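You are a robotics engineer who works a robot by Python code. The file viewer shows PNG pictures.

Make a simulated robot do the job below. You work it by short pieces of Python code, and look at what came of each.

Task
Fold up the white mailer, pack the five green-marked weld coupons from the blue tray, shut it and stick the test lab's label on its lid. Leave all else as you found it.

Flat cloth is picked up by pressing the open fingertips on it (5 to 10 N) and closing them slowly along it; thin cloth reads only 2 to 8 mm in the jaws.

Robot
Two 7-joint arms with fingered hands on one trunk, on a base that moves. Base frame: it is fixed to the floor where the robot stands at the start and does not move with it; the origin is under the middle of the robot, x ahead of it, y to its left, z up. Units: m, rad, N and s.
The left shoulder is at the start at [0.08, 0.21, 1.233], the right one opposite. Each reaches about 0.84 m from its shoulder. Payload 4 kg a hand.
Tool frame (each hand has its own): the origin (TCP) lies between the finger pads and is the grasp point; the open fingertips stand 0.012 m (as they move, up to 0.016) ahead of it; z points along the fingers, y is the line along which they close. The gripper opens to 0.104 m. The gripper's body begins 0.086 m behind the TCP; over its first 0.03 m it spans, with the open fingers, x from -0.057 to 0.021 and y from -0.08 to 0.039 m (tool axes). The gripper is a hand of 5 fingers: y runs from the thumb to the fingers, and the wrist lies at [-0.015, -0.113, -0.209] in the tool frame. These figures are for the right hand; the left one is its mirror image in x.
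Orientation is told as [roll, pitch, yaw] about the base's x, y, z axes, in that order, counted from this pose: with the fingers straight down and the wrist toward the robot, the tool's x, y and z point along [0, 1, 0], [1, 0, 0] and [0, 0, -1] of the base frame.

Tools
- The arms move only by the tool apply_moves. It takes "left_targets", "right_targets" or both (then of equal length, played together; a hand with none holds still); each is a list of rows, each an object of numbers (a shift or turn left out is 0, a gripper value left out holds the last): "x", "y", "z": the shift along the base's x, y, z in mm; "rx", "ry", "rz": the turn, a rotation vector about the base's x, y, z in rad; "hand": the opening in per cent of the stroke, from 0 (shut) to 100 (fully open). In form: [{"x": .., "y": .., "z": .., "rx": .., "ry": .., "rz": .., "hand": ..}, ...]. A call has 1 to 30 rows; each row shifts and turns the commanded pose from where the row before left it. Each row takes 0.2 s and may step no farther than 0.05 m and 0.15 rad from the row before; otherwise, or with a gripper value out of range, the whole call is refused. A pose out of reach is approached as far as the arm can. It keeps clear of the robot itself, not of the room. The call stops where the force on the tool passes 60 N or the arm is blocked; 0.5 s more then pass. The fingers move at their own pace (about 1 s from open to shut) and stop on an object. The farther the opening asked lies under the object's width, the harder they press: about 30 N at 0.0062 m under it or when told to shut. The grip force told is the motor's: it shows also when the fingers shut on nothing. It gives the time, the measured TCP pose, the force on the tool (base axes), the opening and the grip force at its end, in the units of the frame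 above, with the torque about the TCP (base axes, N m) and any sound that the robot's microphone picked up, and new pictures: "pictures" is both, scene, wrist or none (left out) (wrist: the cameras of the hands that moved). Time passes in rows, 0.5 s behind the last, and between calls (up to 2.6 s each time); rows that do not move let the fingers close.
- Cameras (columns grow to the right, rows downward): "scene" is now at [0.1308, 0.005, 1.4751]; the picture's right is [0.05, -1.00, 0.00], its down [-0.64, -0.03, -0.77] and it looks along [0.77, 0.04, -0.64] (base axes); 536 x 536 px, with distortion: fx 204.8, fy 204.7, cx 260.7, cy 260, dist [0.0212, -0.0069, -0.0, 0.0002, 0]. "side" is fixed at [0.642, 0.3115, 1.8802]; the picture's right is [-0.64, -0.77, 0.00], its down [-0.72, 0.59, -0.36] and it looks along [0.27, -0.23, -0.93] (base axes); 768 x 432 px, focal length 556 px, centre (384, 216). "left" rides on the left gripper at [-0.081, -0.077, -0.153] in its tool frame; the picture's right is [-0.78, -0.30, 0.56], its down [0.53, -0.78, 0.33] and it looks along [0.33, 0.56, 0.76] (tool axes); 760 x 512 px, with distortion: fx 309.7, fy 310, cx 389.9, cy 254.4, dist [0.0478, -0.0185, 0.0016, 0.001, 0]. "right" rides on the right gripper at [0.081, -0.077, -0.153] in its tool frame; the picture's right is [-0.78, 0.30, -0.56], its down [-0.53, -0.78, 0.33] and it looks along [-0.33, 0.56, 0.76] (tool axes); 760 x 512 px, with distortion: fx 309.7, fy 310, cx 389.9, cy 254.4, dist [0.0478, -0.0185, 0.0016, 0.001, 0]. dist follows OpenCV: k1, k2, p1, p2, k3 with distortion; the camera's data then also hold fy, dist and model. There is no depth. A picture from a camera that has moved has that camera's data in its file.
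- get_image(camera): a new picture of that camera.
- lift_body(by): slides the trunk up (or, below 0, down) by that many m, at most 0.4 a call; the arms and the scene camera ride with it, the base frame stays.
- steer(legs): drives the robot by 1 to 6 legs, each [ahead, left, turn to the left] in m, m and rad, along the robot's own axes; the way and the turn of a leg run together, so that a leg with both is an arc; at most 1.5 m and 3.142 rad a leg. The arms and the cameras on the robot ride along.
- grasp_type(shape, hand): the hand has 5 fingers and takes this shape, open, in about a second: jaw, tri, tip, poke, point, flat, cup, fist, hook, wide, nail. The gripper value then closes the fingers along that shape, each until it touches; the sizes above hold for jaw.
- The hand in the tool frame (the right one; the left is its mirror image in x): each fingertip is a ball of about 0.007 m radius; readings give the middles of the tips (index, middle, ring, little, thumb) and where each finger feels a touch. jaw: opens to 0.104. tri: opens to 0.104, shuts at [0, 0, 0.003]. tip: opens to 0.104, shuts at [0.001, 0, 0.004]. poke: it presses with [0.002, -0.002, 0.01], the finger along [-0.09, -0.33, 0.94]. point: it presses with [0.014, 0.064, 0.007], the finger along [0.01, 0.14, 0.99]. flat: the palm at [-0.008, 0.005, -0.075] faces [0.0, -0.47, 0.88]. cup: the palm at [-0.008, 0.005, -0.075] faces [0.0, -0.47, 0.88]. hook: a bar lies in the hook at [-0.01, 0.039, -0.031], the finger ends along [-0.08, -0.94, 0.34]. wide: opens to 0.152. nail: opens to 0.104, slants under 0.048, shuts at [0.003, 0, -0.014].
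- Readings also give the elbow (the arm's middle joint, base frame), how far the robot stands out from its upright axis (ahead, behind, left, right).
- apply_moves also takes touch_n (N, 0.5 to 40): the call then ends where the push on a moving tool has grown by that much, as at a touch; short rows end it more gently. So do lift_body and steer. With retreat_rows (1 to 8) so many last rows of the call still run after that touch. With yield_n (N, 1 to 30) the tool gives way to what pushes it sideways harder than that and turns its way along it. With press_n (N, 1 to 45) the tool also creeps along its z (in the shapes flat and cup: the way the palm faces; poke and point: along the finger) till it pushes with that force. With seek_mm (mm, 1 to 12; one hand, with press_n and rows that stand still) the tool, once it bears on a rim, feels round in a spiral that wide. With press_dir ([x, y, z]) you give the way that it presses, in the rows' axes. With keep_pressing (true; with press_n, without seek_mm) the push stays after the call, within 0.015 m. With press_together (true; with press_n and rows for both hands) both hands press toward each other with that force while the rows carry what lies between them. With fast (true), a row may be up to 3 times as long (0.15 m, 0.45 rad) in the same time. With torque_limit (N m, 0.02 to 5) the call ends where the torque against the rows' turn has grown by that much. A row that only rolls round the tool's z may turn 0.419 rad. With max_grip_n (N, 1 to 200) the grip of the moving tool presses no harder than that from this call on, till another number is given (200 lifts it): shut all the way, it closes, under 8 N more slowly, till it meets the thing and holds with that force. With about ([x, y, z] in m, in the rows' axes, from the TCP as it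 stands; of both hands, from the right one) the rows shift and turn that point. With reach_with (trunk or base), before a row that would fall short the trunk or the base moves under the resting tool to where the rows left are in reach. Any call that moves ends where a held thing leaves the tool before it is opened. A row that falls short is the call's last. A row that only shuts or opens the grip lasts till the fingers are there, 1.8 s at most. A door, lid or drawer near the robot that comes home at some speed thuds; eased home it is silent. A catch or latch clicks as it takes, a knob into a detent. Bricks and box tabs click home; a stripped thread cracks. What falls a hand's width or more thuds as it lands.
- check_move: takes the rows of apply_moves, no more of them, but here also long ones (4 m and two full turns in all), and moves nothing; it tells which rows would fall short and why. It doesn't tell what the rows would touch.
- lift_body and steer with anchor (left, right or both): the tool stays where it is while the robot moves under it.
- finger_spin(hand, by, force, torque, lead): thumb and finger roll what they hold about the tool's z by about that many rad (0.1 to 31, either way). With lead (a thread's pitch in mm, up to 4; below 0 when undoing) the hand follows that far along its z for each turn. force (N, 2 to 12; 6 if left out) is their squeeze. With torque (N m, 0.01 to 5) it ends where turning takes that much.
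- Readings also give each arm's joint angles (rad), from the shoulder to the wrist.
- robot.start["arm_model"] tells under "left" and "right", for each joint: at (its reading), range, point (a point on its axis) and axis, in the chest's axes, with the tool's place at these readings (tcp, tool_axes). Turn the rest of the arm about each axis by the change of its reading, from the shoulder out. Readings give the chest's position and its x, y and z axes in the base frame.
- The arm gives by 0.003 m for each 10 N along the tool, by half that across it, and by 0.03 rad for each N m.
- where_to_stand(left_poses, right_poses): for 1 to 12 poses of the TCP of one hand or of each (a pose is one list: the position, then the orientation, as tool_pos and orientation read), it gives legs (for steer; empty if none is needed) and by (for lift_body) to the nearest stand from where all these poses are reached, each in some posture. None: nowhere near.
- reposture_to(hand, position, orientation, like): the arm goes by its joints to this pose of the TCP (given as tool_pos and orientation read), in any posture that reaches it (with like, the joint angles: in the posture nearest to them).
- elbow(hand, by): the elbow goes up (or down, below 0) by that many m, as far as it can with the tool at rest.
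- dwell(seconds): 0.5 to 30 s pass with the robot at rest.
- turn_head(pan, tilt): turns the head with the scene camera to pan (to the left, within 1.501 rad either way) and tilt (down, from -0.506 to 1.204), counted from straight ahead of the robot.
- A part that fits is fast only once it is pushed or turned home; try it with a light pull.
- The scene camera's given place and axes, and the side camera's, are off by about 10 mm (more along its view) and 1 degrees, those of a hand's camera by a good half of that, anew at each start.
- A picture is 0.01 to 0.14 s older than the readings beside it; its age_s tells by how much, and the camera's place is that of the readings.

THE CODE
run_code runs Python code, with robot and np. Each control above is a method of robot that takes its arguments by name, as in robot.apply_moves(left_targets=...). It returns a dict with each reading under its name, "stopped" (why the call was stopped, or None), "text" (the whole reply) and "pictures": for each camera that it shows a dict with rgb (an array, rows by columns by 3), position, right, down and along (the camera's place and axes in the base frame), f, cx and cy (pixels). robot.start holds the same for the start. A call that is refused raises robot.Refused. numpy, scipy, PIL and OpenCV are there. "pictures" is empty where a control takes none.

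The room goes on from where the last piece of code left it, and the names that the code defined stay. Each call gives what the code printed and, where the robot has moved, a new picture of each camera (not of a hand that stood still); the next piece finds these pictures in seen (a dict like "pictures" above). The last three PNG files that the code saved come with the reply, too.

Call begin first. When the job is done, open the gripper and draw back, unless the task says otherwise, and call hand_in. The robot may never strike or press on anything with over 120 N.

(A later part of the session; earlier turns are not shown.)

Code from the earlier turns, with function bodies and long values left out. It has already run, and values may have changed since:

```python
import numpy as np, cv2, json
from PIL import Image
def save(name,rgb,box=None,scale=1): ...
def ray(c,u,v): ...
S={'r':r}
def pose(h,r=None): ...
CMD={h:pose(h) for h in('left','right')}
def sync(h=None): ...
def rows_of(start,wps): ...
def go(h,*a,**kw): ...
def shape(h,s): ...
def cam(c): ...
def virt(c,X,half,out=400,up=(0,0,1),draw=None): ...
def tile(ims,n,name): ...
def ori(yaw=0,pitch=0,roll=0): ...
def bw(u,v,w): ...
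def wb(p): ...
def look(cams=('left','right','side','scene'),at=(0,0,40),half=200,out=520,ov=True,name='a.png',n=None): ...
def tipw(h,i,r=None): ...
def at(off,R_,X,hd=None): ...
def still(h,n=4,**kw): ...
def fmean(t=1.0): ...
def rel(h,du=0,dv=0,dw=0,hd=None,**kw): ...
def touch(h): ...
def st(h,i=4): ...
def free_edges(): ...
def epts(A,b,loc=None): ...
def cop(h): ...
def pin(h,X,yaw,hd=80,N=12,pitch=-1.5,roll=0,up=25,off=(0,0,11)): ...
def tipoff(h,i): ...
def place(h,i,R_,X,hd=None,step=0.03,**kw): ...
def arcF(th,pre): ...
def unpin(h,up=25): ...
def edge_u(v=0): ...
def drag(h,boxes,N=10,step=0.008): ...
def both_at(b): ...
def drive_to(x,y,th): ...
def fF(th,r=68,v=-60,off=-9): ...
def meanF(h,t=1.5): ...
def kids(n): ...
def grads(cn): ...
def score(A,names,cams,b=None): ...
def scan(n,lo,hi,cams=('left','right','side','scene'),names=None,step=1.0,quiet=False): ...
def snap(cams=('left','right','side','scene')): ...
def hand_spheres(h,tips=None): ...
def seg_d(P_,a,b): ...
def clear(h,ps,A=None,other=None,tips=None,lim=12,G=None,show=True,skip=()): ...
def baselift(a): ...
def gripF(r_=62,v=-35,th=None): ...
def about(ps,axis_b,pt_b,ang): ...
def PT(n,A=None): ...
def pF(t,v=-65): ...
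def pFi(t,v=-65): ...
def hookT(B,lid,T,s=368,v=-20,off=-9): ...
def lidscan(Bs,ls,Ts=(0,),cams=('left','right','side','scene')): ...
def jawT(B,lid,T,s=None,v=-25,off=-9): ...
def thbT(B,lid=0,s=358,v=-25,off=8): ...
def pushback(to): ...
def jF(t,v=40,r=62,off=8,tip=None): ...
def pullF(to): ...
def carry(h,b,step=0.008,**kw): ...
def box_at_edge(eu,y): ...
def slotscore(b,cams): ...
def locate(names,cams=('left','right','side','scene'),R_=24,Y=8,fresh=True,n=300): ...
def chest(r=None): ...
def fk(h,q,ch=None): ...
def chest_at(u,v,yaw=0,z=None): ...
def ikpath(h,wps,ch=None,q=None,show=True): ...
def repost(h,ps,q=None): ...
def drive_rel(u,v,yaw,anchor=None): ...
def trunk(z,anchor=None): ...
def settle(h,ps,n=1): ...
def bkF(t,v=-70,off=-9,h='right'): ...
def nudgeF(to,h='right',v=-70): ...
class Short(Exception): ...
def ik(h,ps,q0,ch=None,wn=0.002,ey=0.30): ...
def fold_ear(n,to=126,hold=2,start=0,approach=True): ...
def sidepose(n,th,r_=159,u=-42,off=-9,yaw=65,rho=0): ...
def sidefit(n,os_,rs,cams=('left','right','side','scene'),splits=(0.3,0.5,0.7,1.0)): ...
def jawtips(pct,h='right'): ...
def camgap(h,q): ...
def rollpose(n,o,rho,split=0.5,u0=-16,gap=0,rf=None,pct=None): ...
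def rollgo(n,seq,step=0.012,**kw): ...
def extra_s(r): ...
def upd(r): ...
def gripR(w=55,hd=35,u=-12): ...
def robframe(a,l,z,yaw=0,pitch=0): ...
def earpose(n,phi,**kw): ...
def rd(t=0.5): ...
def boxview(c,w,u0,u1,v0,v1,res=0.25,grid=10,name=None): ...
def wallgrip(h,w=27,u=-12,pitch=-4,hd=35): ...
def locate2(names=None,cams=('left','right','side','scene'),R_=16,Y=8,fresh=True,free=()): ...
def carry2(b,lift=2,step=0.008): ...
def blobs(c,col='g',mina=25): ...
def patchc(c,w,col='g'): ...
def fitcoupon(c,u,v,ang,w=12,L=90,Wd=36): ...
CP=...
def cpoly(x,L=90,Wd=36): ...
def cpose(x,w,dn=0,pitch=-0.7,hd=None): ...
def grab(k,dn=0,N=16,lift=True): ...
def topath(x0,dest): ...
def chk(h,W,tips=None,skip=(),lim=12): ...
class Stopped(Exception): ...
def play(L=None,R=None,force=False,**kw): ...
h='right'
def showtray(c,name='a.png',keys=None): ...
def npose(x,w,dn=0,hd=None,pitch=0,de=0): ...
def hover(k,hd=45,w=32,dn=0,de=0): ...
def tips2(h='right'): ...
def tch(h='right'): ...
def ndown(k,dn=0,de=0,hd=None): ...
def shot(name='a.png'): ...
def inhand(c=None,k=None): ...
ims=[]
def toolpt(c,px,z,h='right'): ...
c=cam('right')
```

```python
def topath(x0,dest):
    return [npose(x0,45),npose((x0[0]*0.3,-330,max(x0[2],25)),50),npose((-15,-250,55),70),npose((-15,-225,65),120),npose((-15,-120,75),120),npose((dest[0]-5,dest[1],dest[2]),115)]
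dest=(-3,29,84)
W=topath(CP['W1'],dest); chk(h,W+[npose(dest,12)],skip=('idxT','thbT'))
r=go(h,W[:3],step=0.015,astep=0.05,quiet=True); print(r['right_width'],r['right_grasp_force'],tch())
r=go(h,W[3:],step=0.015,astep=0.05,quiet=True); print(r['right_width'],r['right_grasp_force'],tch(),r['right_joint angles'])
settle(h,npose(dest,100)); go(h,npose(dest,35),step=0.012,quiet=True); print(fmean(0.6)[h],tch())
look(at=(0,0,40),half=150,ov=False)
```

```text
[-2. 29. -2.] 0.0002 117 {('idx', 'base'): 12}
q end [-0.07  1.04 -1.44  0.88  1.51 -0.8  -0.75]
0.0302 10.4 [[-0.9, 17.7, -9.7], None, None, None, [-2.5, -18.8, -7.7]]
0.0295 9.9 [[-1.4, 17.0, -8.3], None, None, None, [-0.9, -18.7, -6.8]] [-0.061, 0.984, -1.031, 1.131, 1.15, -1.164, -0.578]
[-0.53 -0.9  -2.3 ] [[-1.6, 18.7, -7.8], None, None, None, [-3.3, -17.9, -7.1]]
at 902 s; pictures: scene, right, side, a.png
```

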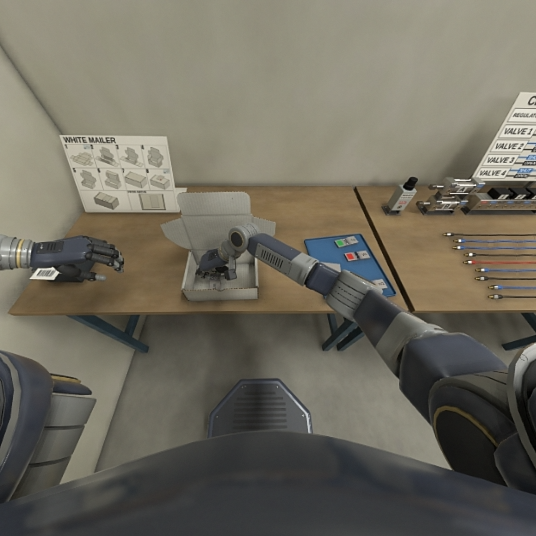

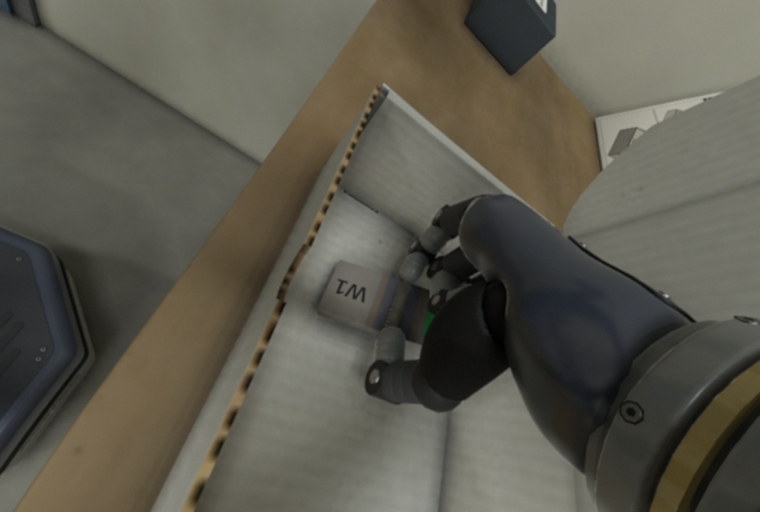

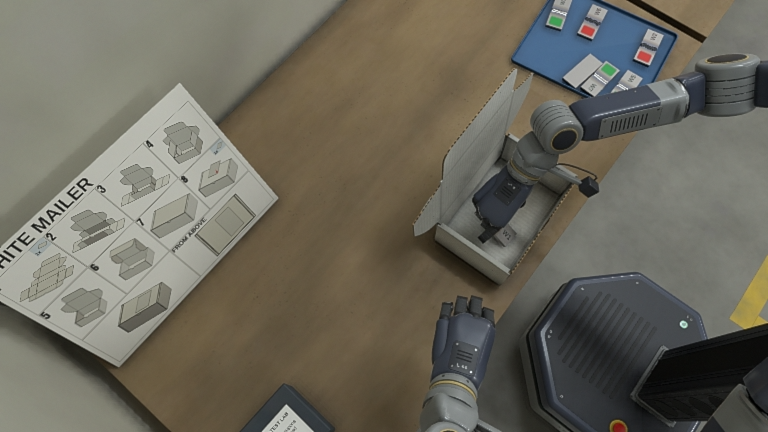

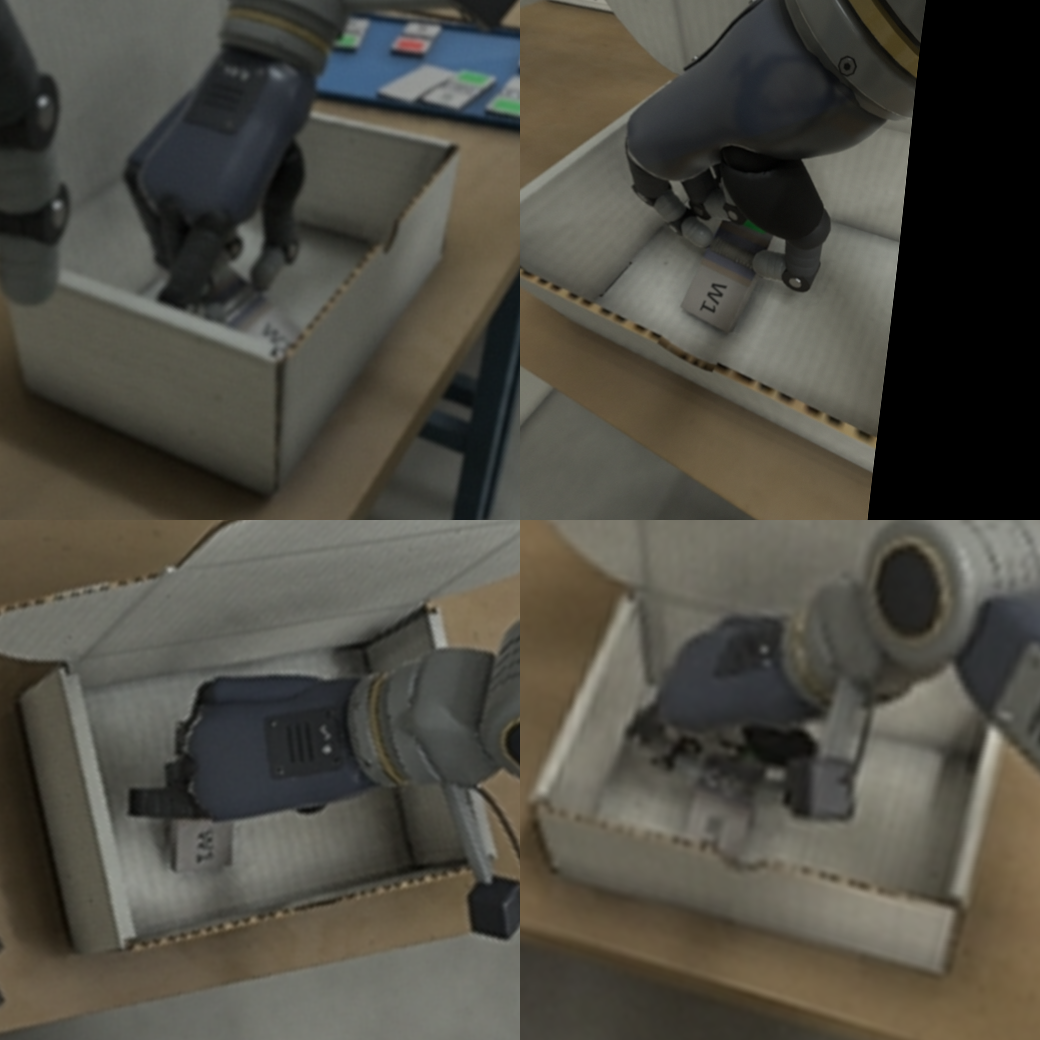

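```python
def ndrop(dest,w0=0,wstart=None):
    h='right'
    r=go(h,npose(dest,w0+7.5),step=0.003,touch_n=4,quiet=True); print('down',bool(r['stopped']),tips2(),r['right_contact_force'],tch())
    wt=np.mean([t[2] for t in tips2()])
    if wt>w0+12:
        r=go(h,npose(dest,w0+7.5),step=0.002,touch_n=4,quiet=True); print('down2',bool(r['stopped']),tips2(),r['right_contact_force'],tch()); wt=np.mean([t[2] for t in tips2()])
    if wt>w0+13: shot(); raise Stopped('too high')
    r=rel(h,0,0,0,hd=42,quiet=True); still(h,3,quiet=True); print('open',S['r']['right_width'],tch(),S['r']['right_contact_force'])
    sync(h); go(h,npose(dest,w0+35),step=0.008,quiet=True); go(h,npose((dest[0]-5,dest[1],dest[2]),115),quiet=True)
ndrop(dest)
look(at=(0,0,20),half=150,ov=False)
```

```text
down True [[-0.7, 52.5, 14.0], [-6.0, 7.0, 15.0]] [-0.4, -0.3, -1.2] [[-2.2, 17.8, -7.4], None, None, None, [-2.5, -17.3, -6.8]]
down2 True [[-0.6, 52.6, 13.9], [-5.9, 7.1, 15.1]] [-1.0, -0.3, -1.3] [[-1.4, 17.9, -8.6], None, None, None, [-2.9, -17.6, -7.0]]
Traceback (most recent call last):
  File "code126", line 10, in <module>
    ndrop(dest)
    ~~~~~^^^^^^
  File "code126", line 7, in ndrop
    if wt>w0+13: shot(); raise Stopped('too high')
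                         ^^^^^^^^^^^^^^^^^^^^^^^^^
Stopped: too high
at 906 s; pictures: scene, right, side, a.png
```

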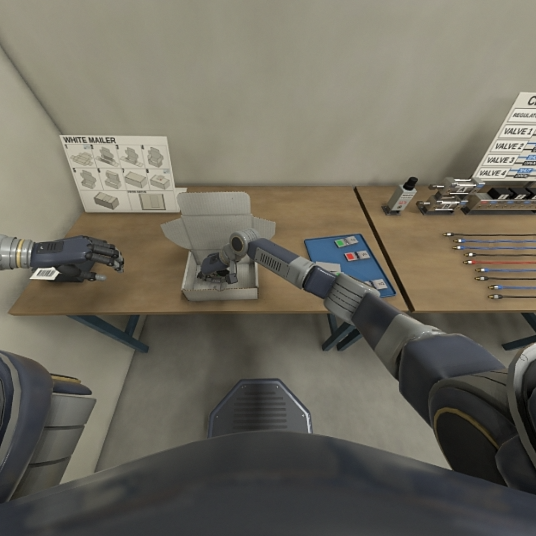

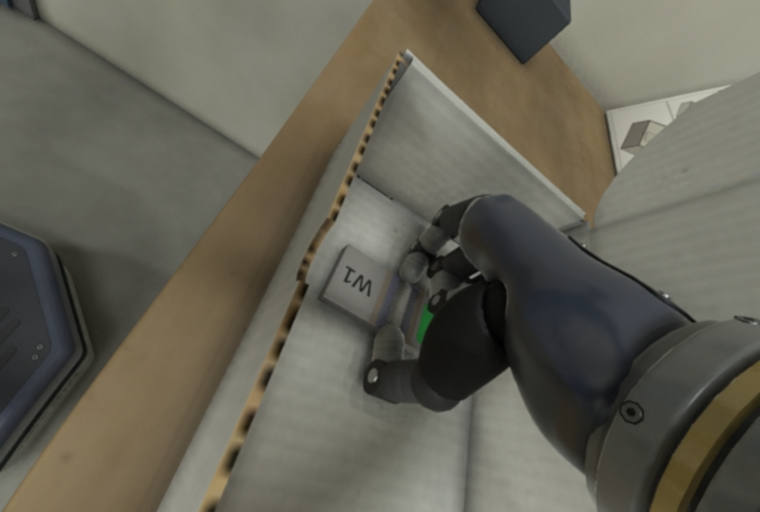

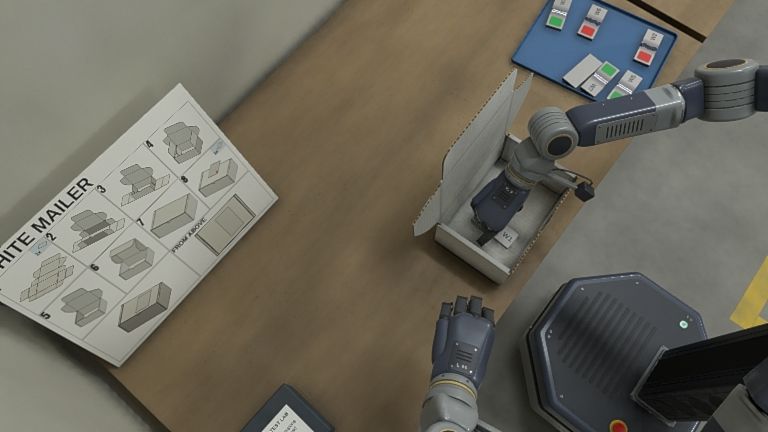

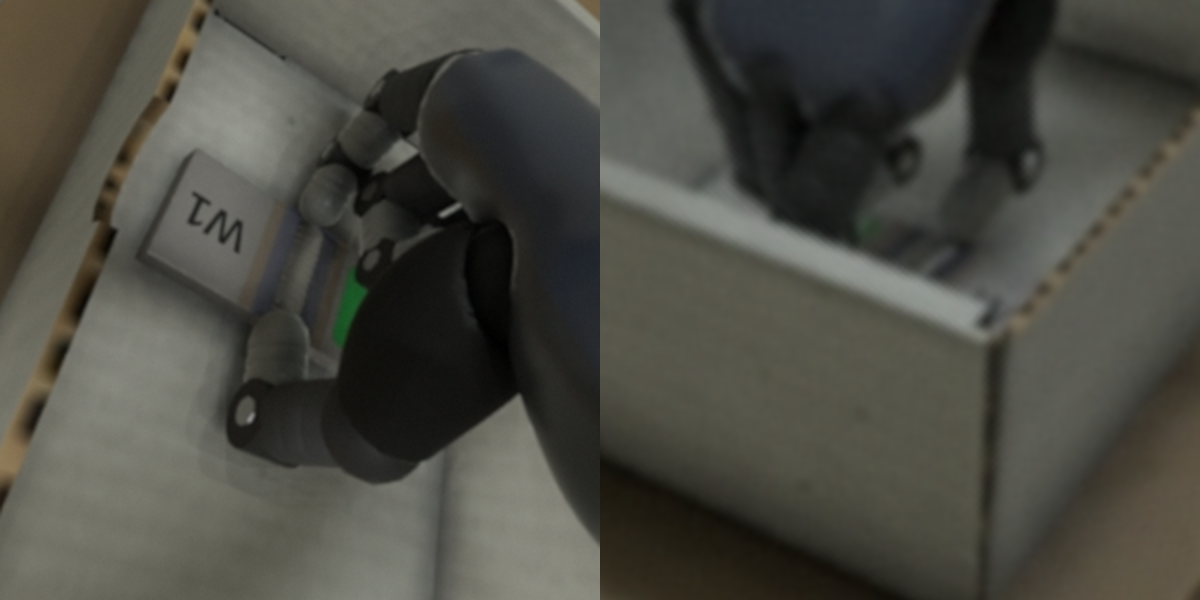

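```python
print(S['r']['text'][:600])
for i in range(2):
    r=go(h,[CMD[h][:2]]*6,press_n=3,quiet=True); print('press',tips2(),r['right_contact_force'],tch(),r['right_width'])
shot()
```

```text
t: 905.9
left_tool_pos: [0.6678, 0.1411, 1.0438]
left_orientation: [0.001, -0.346, -0.984]
left_contact_force: [-0.4, -0.3, 0.8]
left_wrist_torque: [0.04, 0.01, -0.01]
left_width: 0.0349
left_grasp_force: 0.1
left_shape: jaw
left_fingertips: [[-0.0055, 0.0256, 0.004], [0.0109, 0.0249, 0.0044], [0.0283, 0.0248, 0.0012], [0.0426, 0.0275, -0.0123], [-0.0002, -0.0259, 0.0039]]
left_joint angles: [1.485, 0.96, -0.998, 1.365, 1.84, -1.791, -1.33]
left_elbow: [0.3447, 0.1398, 1.096]
right_tool_pos: [0.7965, -0.0643, 0.8534]
right_orientation: [-0.002, 0.004, 1.711]
right_contact_force: [-1.0, -0.3, -
press [[-0.5, 52.6, 13.8], [-5.8, 7.1, 15.0]] [0.1, -0.5, 0.6] [[-1.4, 18.0, -8.8], None, None, None, [-1.6, -17.5, -6.7]] 0.0301
press [[-0.4, 52.6, 13.9], [-5.6, 7.1, 15.1]] [-0.6, -0.4, -1.2] [[-2.5, 17.9, -7.8], None, None, None, [-1.9, -18.0, -7.5]] 0.0301
at 909 s; pictures: scene, side, a.png
```

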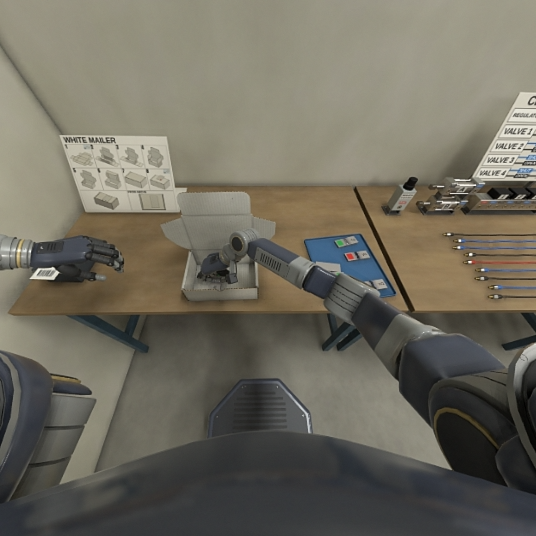

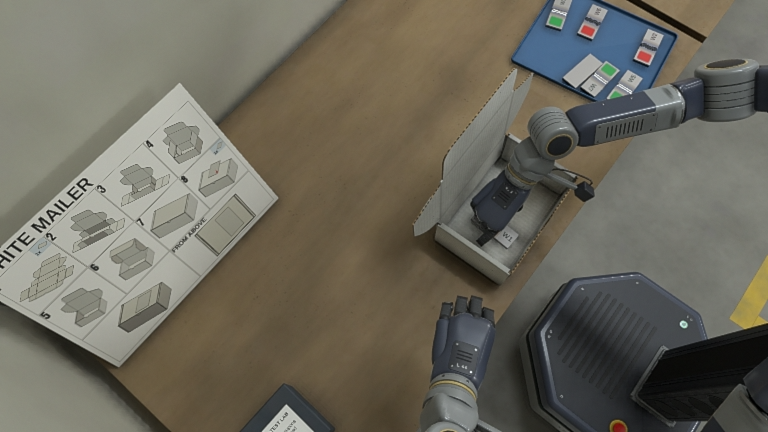

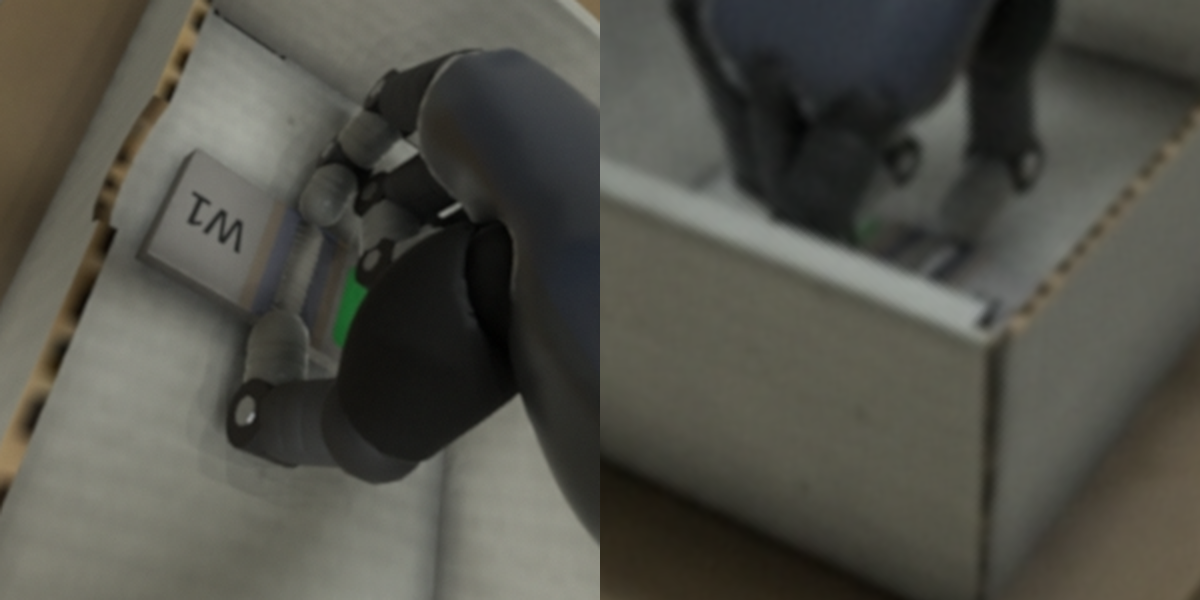

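```python
r=rel(h,0,0,0,hd=42,quiet=True); still(h,3,quiet=True); print('open',S['r']['right_width'],tch(),S['r']['right_contact_force'])
shot('b.png')
r=go(h,npose(dest,3),step=0.002,touch_n=3,quiet=True); print(bool(r['stopped']),tips2(),r['right_contact_force'],tch())
r=go(h,[CMD[h][:2]]*6,press_n=5,quiet=True); print('press',tips2(),r['right_contact_force'],tch(),r['right_width'])
sync(h); go(h,npose(dest,35),step=0.008,quiet=True); go(h,npose((dest[0]-5,dest[1],dest[2]),115),quiet=True)
look(at=(0,0,20),half=150)
```

```text
open 0.043 [] [-0.5, 1.2, 0.1]
True [[-0.8, 60.8, 9.4], [-6.8, 1.1, 10.7]] [0.5, 0.7, 0.6] [[4.9, 25.5, -6.0], None, None, None, None]
press [[-1.9, 60.4, 8.3], [-7.8, 2.1, 9.6]] [-0.4, -0.2, 5.1] [[5.1, 24.7, -6.8], None, None, None, None] 0.0436
at 916 s; pictures: scene, right, side, b.png, a.png
```

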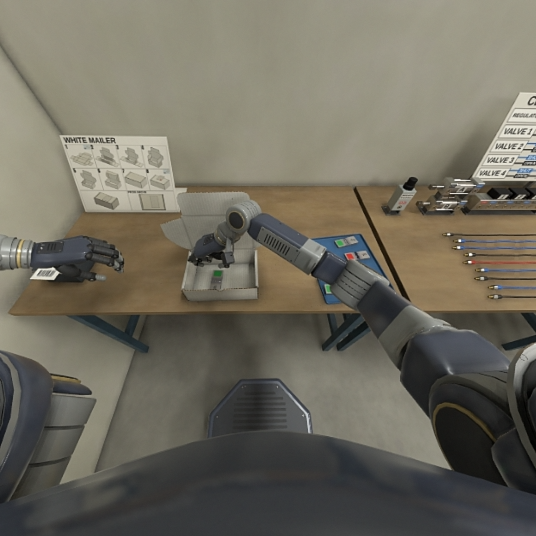

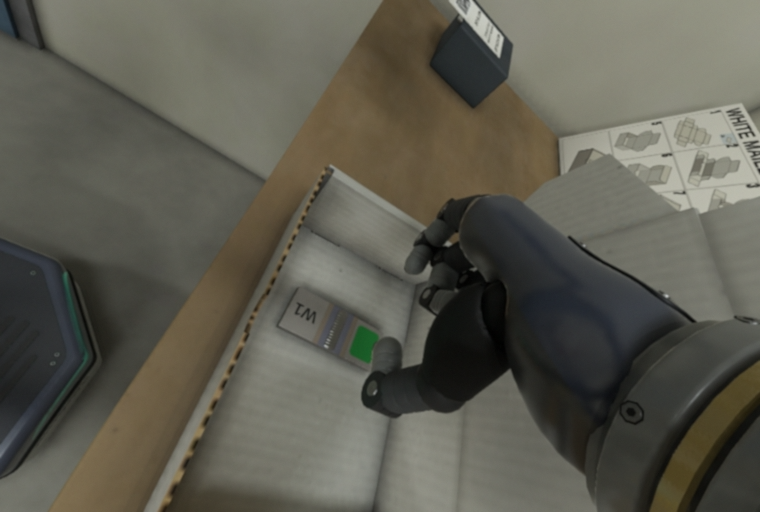

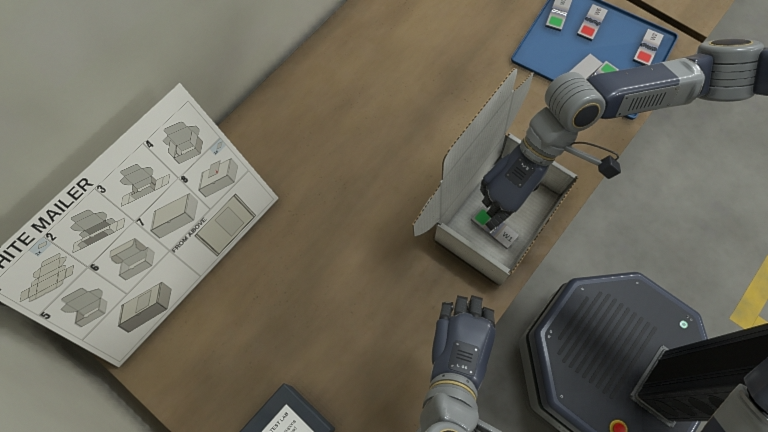

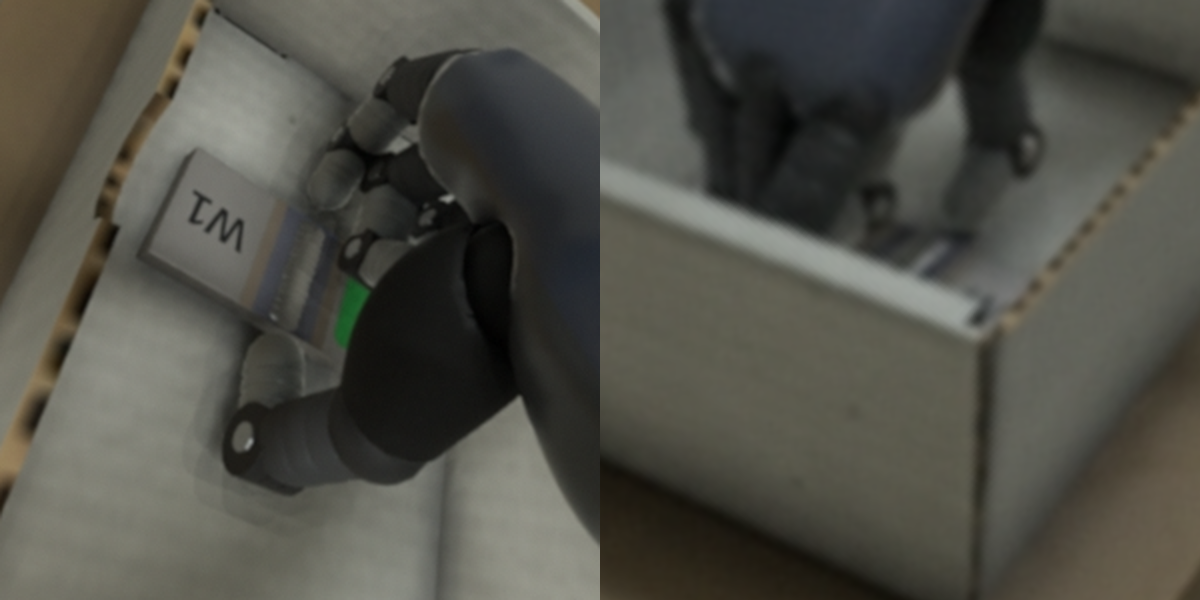

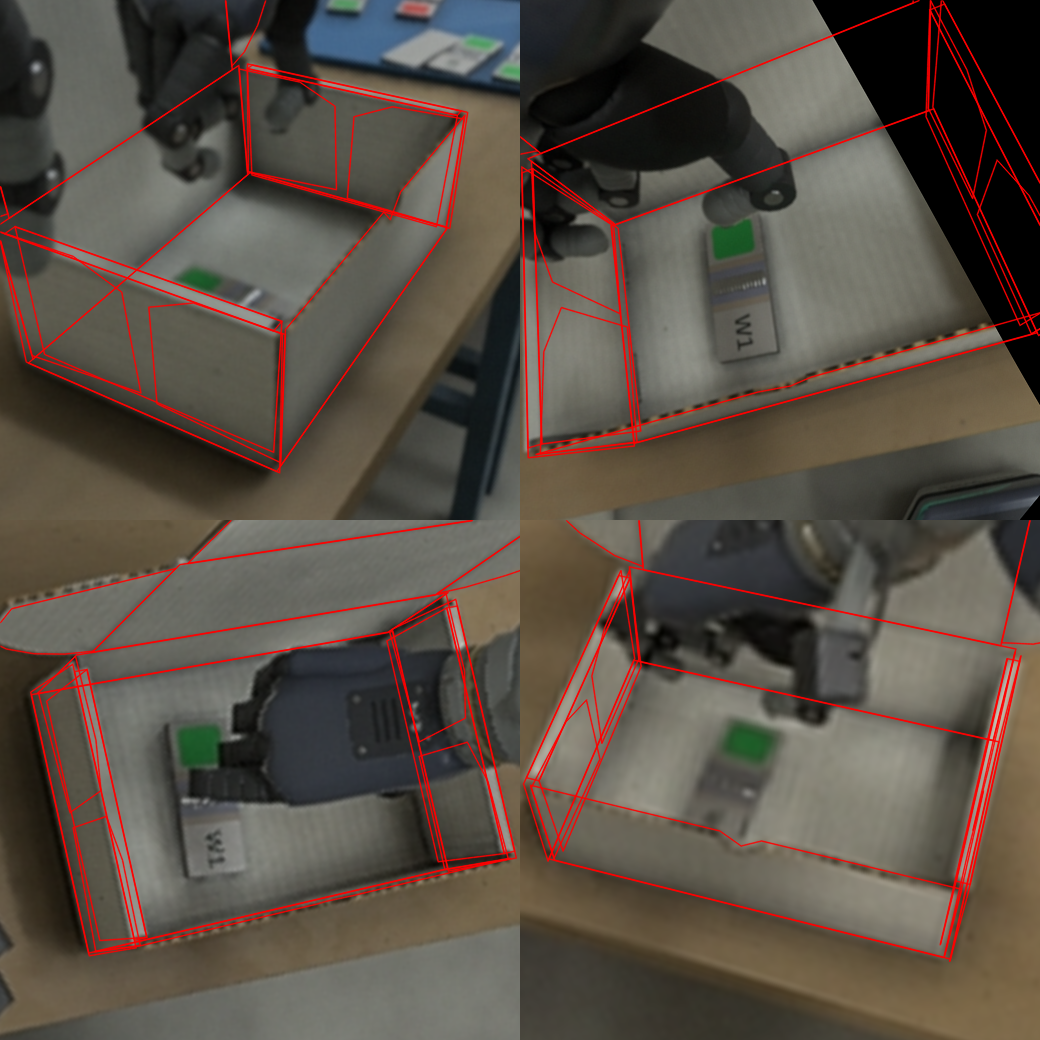

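```python
PLACED=[('W1',dest)]
def outpath(dest,x0): return [npose((-15,-120,75),120),npose((-15,-230,60),120),npose((x0[0]*0.6,-340,max(x0[2],20)),100),npose(x0,75)]
go(h,outpath(dest,CP['W4']),quiet=True)
shape(h,'tri'); sync(h); rel(h,0,0,0,hd=8,quiet=True); still(h,4,quiet=True)
print(np.round(np.array(S['r']['right_fingertips'])*1000,1).tolist())
def topdrag(k,tgt,N=4,steps=0.005):
    h='right'; x=CP[k]
    settle(h,cpose(x,35)); go(h,cpose(x,26),step=0.01,quiet=True)
    r=go(h,cpose(x,12),step=0.002,touch_n=2,quiet=True); r=go(h,[CMD[h][:2]]*3,press_n=N,quiet=True); w=wb(tipw(h,0))[2]; print('on top',tips2(),r['right_contact_force'],tch())
    p0=CMD[h][0]; pt,Rt,_=cpose(tgt,20); pt[2]=p0[2]
    r=go(h,(pt,Rt),step=steps,astep=0.03,press_n=N,quiet=True); print('dragged',tips2(),r['right_contact_force'],tch())
    sync(h); rel(h,0,0,45,quiet=True)
topdrag('W4',(62,-384,-5))
still(h,2,quiet=True); c=cam('right'); showtray(c,keys=['W4','W7','W5','W3','W6','W2'])
```

```text
[[8.6, 11.2, 3.8], [-9.1, 11.1, 3.3], [-25.0, -6.4, -55.5], [-35.8, -7.8, -61.1], [-0.2, -11.3, 2.6]]
on top [[53.2, -375.1, 17.9], [29.5, -379.8, 18.9]] [-0.6, 0.0, 6.0] [None, None, None, None, [3.7, -14.7, 11.8]]
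dragged [[74.6, -377.7, 17.9], [52.0, -384.5, 18.3]] [-1.2, 0.3, 2.4] [None, None, None, None, [3.4, -14.9, 11.5]]
at 933 s; pictures: scene, right, side, a.png
```

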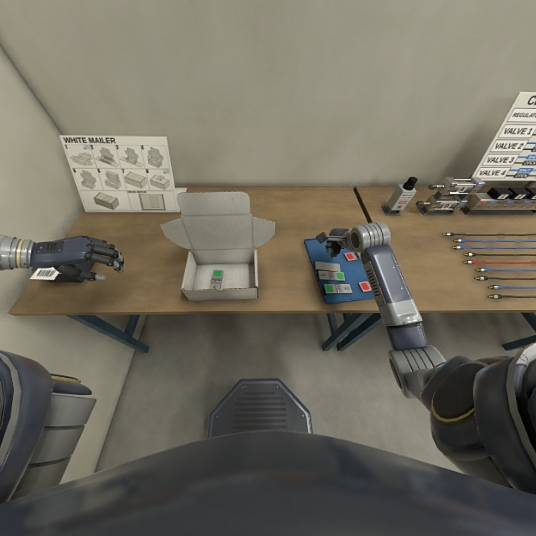

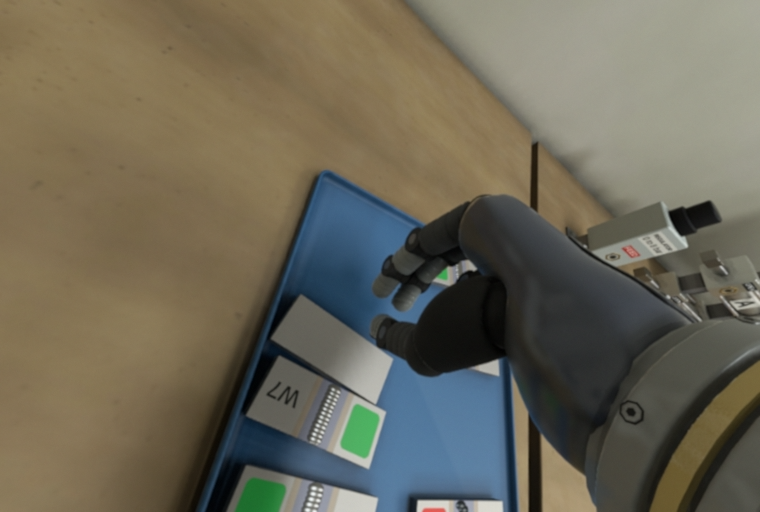

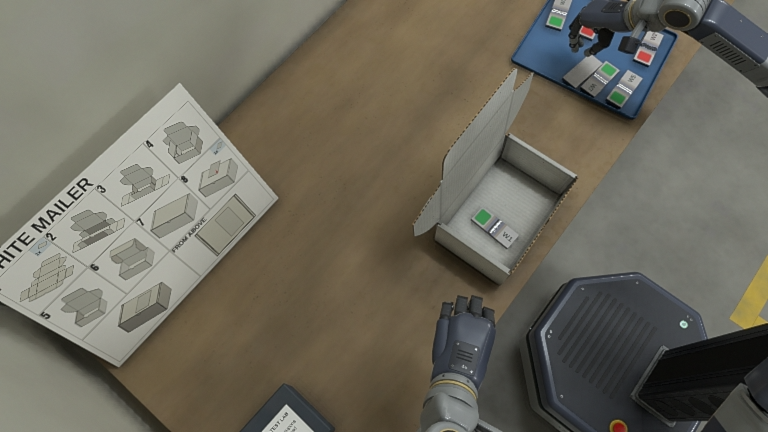

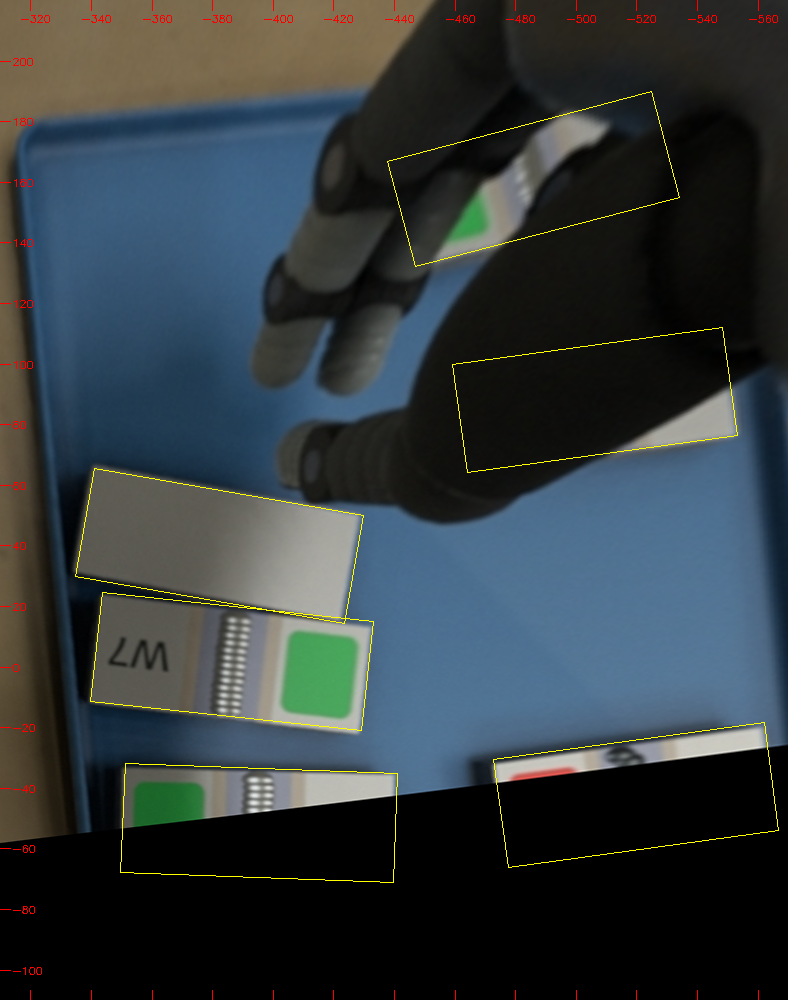

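```python
shape(h,'poke'); sync(h); still(h,2,quiet=True)
print(np.round(np.array(S['r']['right_fingertips'])*1000,1).tolist(),S['r']['right_width'])
PK=tipoff(h,0)
def ppose(u,v,w,yaw=10,pitch=-45): return at(PK,ori(yaw,pitch),(u,v,w))
ps=ppose(38,-382,19); q,e=ik(h,ps,np.array(S['r']['right_joint angles'])); print(np.round(q,2),e,camgap(h,q)); clear(h,ps,lim=40)
print(robot.check_move(right_targets=rows_of(CMD[h],[ppose(38,-382,70)[:2],ps[:2]]))['text'][:400])
```

```text
[[2.6, 1.1, 3.3], [-8.7, -4.1, -47.5], [-24.1, -6.8, -54.6], [-37.0, -9.5, -61.2], [5.9, -2.5, -39.8]] 0.0002
[-1.1  -0.31  1.16  1.45  2.14 -0.33 -1.91] 2.631152206926748e-05 117
R clear: idxT-table:14 thb-table:14 idx-table:26
every row is in reach
right fingertips at the last pose, as now bent (base frame): [[0.932, -0.456, 0.873], [0.902, -0.483, 0.904], [0.901, -0.501, 0.908], [0.901, -0.514, 0.911], [0.901, -0.467, 0.9]]
at 935 s; pictures: scene, right, side
```

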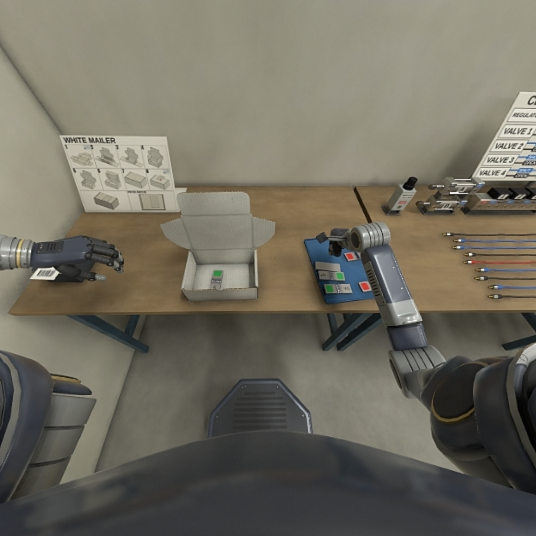

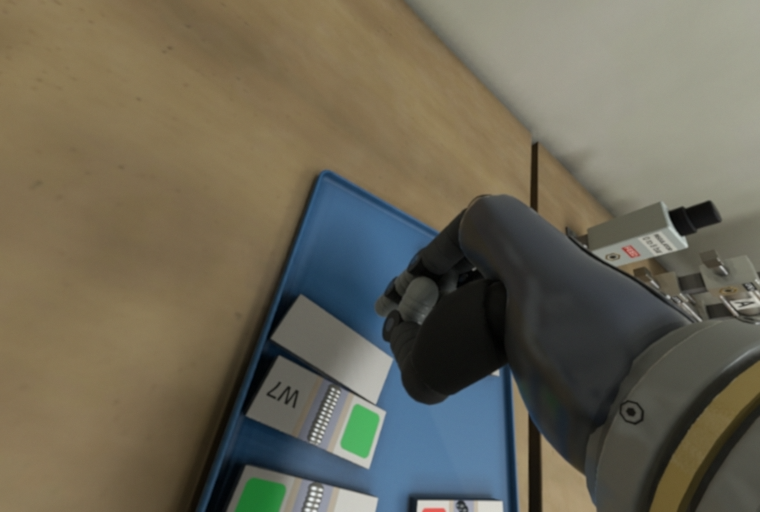

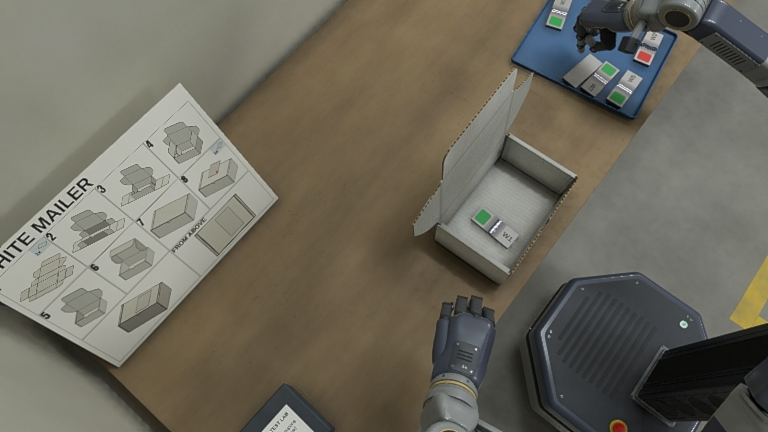

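```python
def ppose(u,v,w,yaw=20,pitch=-36): return at(PK,ori(yaw,pitch),(u,v,w))
def paddrag(a,b,N=4,yaw=20):
    h='right'
    go(h,ppose(*a,60,yaw),quiet=True); settle(h,ppose(*a,35,yaw)); go(h,ppose(*a,26,yaw),step=0.01,quiet=True)
    r=go(h,ppose(*a,12,yaw),step=0.002,touch_n=2,quiet=True); r=go(h,[CMD[h][:2]]*3,press_n=N,press_dir=[0,0,-1],quiet=True); print('on top',tips2()[0],r['right_contact_force'],tch())
    p0=CMD[h][0]; pt,Rt,_=ppose(*b,20,yaw); pt[2]=p0[2]
    r=go(h,(pt,Rt),step=0.005,press_n=N,press_dir=[0,0,-1],quiet=True); print('dragged',tips2()[0],r['right_contact_force'],tch())
    sync(h); rel(h,0,0,45,quiet=True)
paddrag((36,-382),(60,-383))
still(h,2,quiet=True); c=cam('right'); showtray(c,keys=['W4','W7','W5','W3','W6','W2'])
```

```text
on top [33.4, -383.0, 15.8] [-0.2, 0.3, 3.4] [[2.2, -2.5, 7.4], None, None, None, None]
dragged [58.0, -385.3, 15.2] [-1.4, -0.5, 3.6] [[1.9, -2.6, 7.5], None, None, None, None]
at 944 s; pictures: scene, right, side, a.png
```

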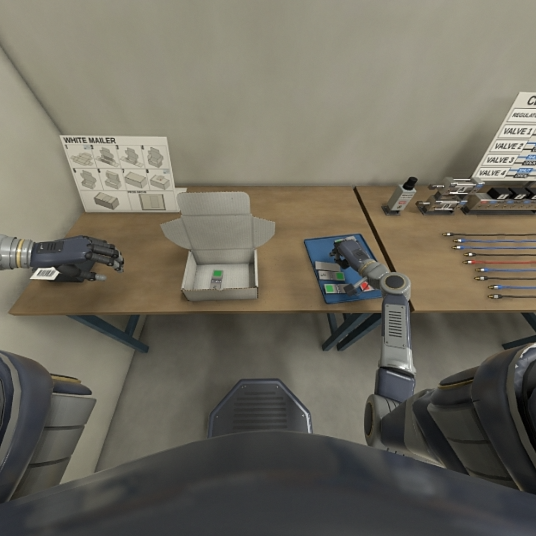

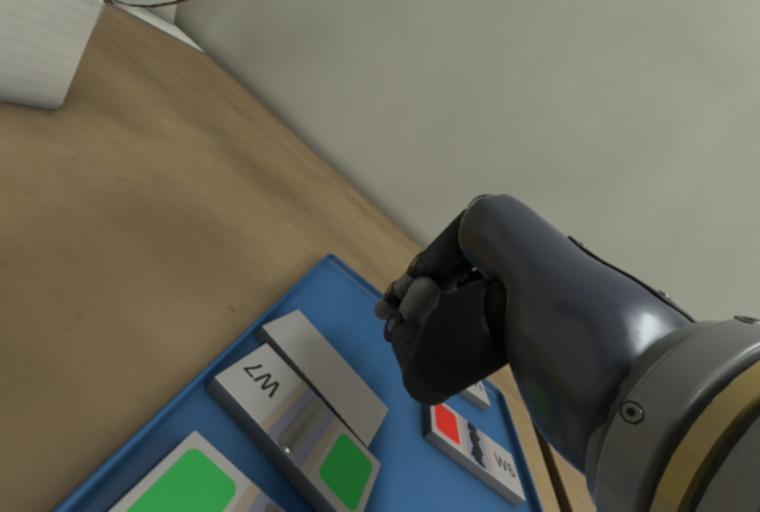

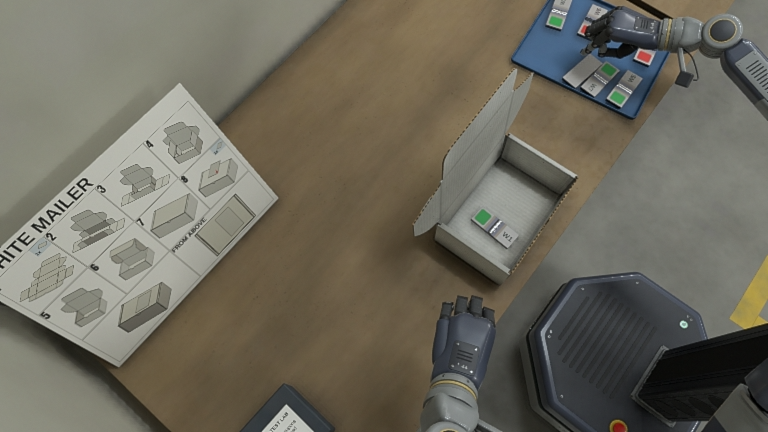

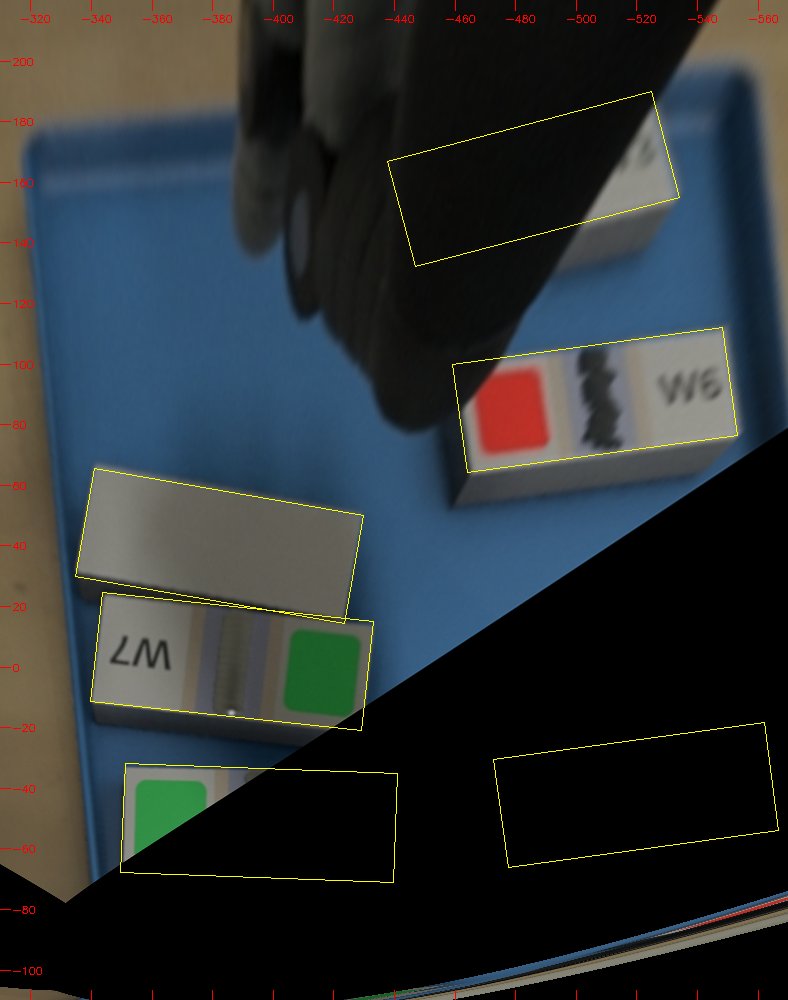

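```python
def ppush(a,path,yaw=15,pitch=-19,up=28):
    h='right'; P=lambda uv,w:at(PK,ori(yaw,pitch),(uv[0],uv[1],w))
    go(h,P(a,45),quiet=True); settle(h,P(a,up)); go(h,P(a,22),step=0.01,quiet=True)
    r=go(h,P(a,9),step=0.002,touch_n=2,quiet=True); w=wb(tipw(h,0))[2]; print('in',bool(r['stopped']),tips2()[0],r['right_contact_force'],tch())
    if w>13: rel(h,0,0,20,quiet=True); raise Stopped('on top of something')
    r=go(h,[P(b,11) for b in path],step=0.006,quiet=True); print('pushed',tips2()[0],r['right_contact_force'],tch())
    d=np.array(path[-1],float)-np.array(path[-2] if len(path)>1 else a,float); d/=np.linalg.norm(d); e=np.array(path[-1])-3*d
    go(h,[P(e,11),P(e,45)],quiet=True)
def traylook(keys,fit=(),X=(-10,-500,100),name='a.png'):
    h='right'; go(h,at((0,0,0),ori(10,-15),X),quiet=True); still(h,3,quiet=True); c=cam('right')
    for k in fit:
        x=CP[k]
        for i in range(2): x,s=fitcoupon(c,*x,w=11.5)
        print(k,np.round(x,1),int(s)); CP[k]=tuple(x)
    showtray(c,keys=keys,name=name); return c
ppush((-25.3,-386),[(-10,-385),(30,-383)])
CP['W7']=(CP['W7'][0]+53,CP['W7'][1]+2,-6); CP['W4']=(CP['W4'][0]+52,CP['W4'][1]+2,-8)
ppush((-81,-395),[(-60,-395)])
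CP['W5']=(CP['W5'][0]+16,CP['W5'][1],CP['W5'][2])
c=traylook(['W4','W7','W5','W3','W6','W2'],fit=['W4','W7','W5'])
```

```text
in False [-27.7, -388.7, 8.7] [0.9, -0.5, -0.1] []
pushed [32.8, -384.9, 10.0] [-1.0, -0.2, 0.5] []
in False [-80.2, -394.4, 11.1] [-0.2, -0.2, 0.2] []
pushed [-60.1, -396.2, 10.9] [-0.5, -0.4, -0.2] []
W4 [  92.3 -375.     2.7] 1402
W7 [  56.  -385.4    3.4] 1323
W5 [ -35.5 -395.4    0.8] 1890
at 962 s; pictures: scene, right, side, a.png
```

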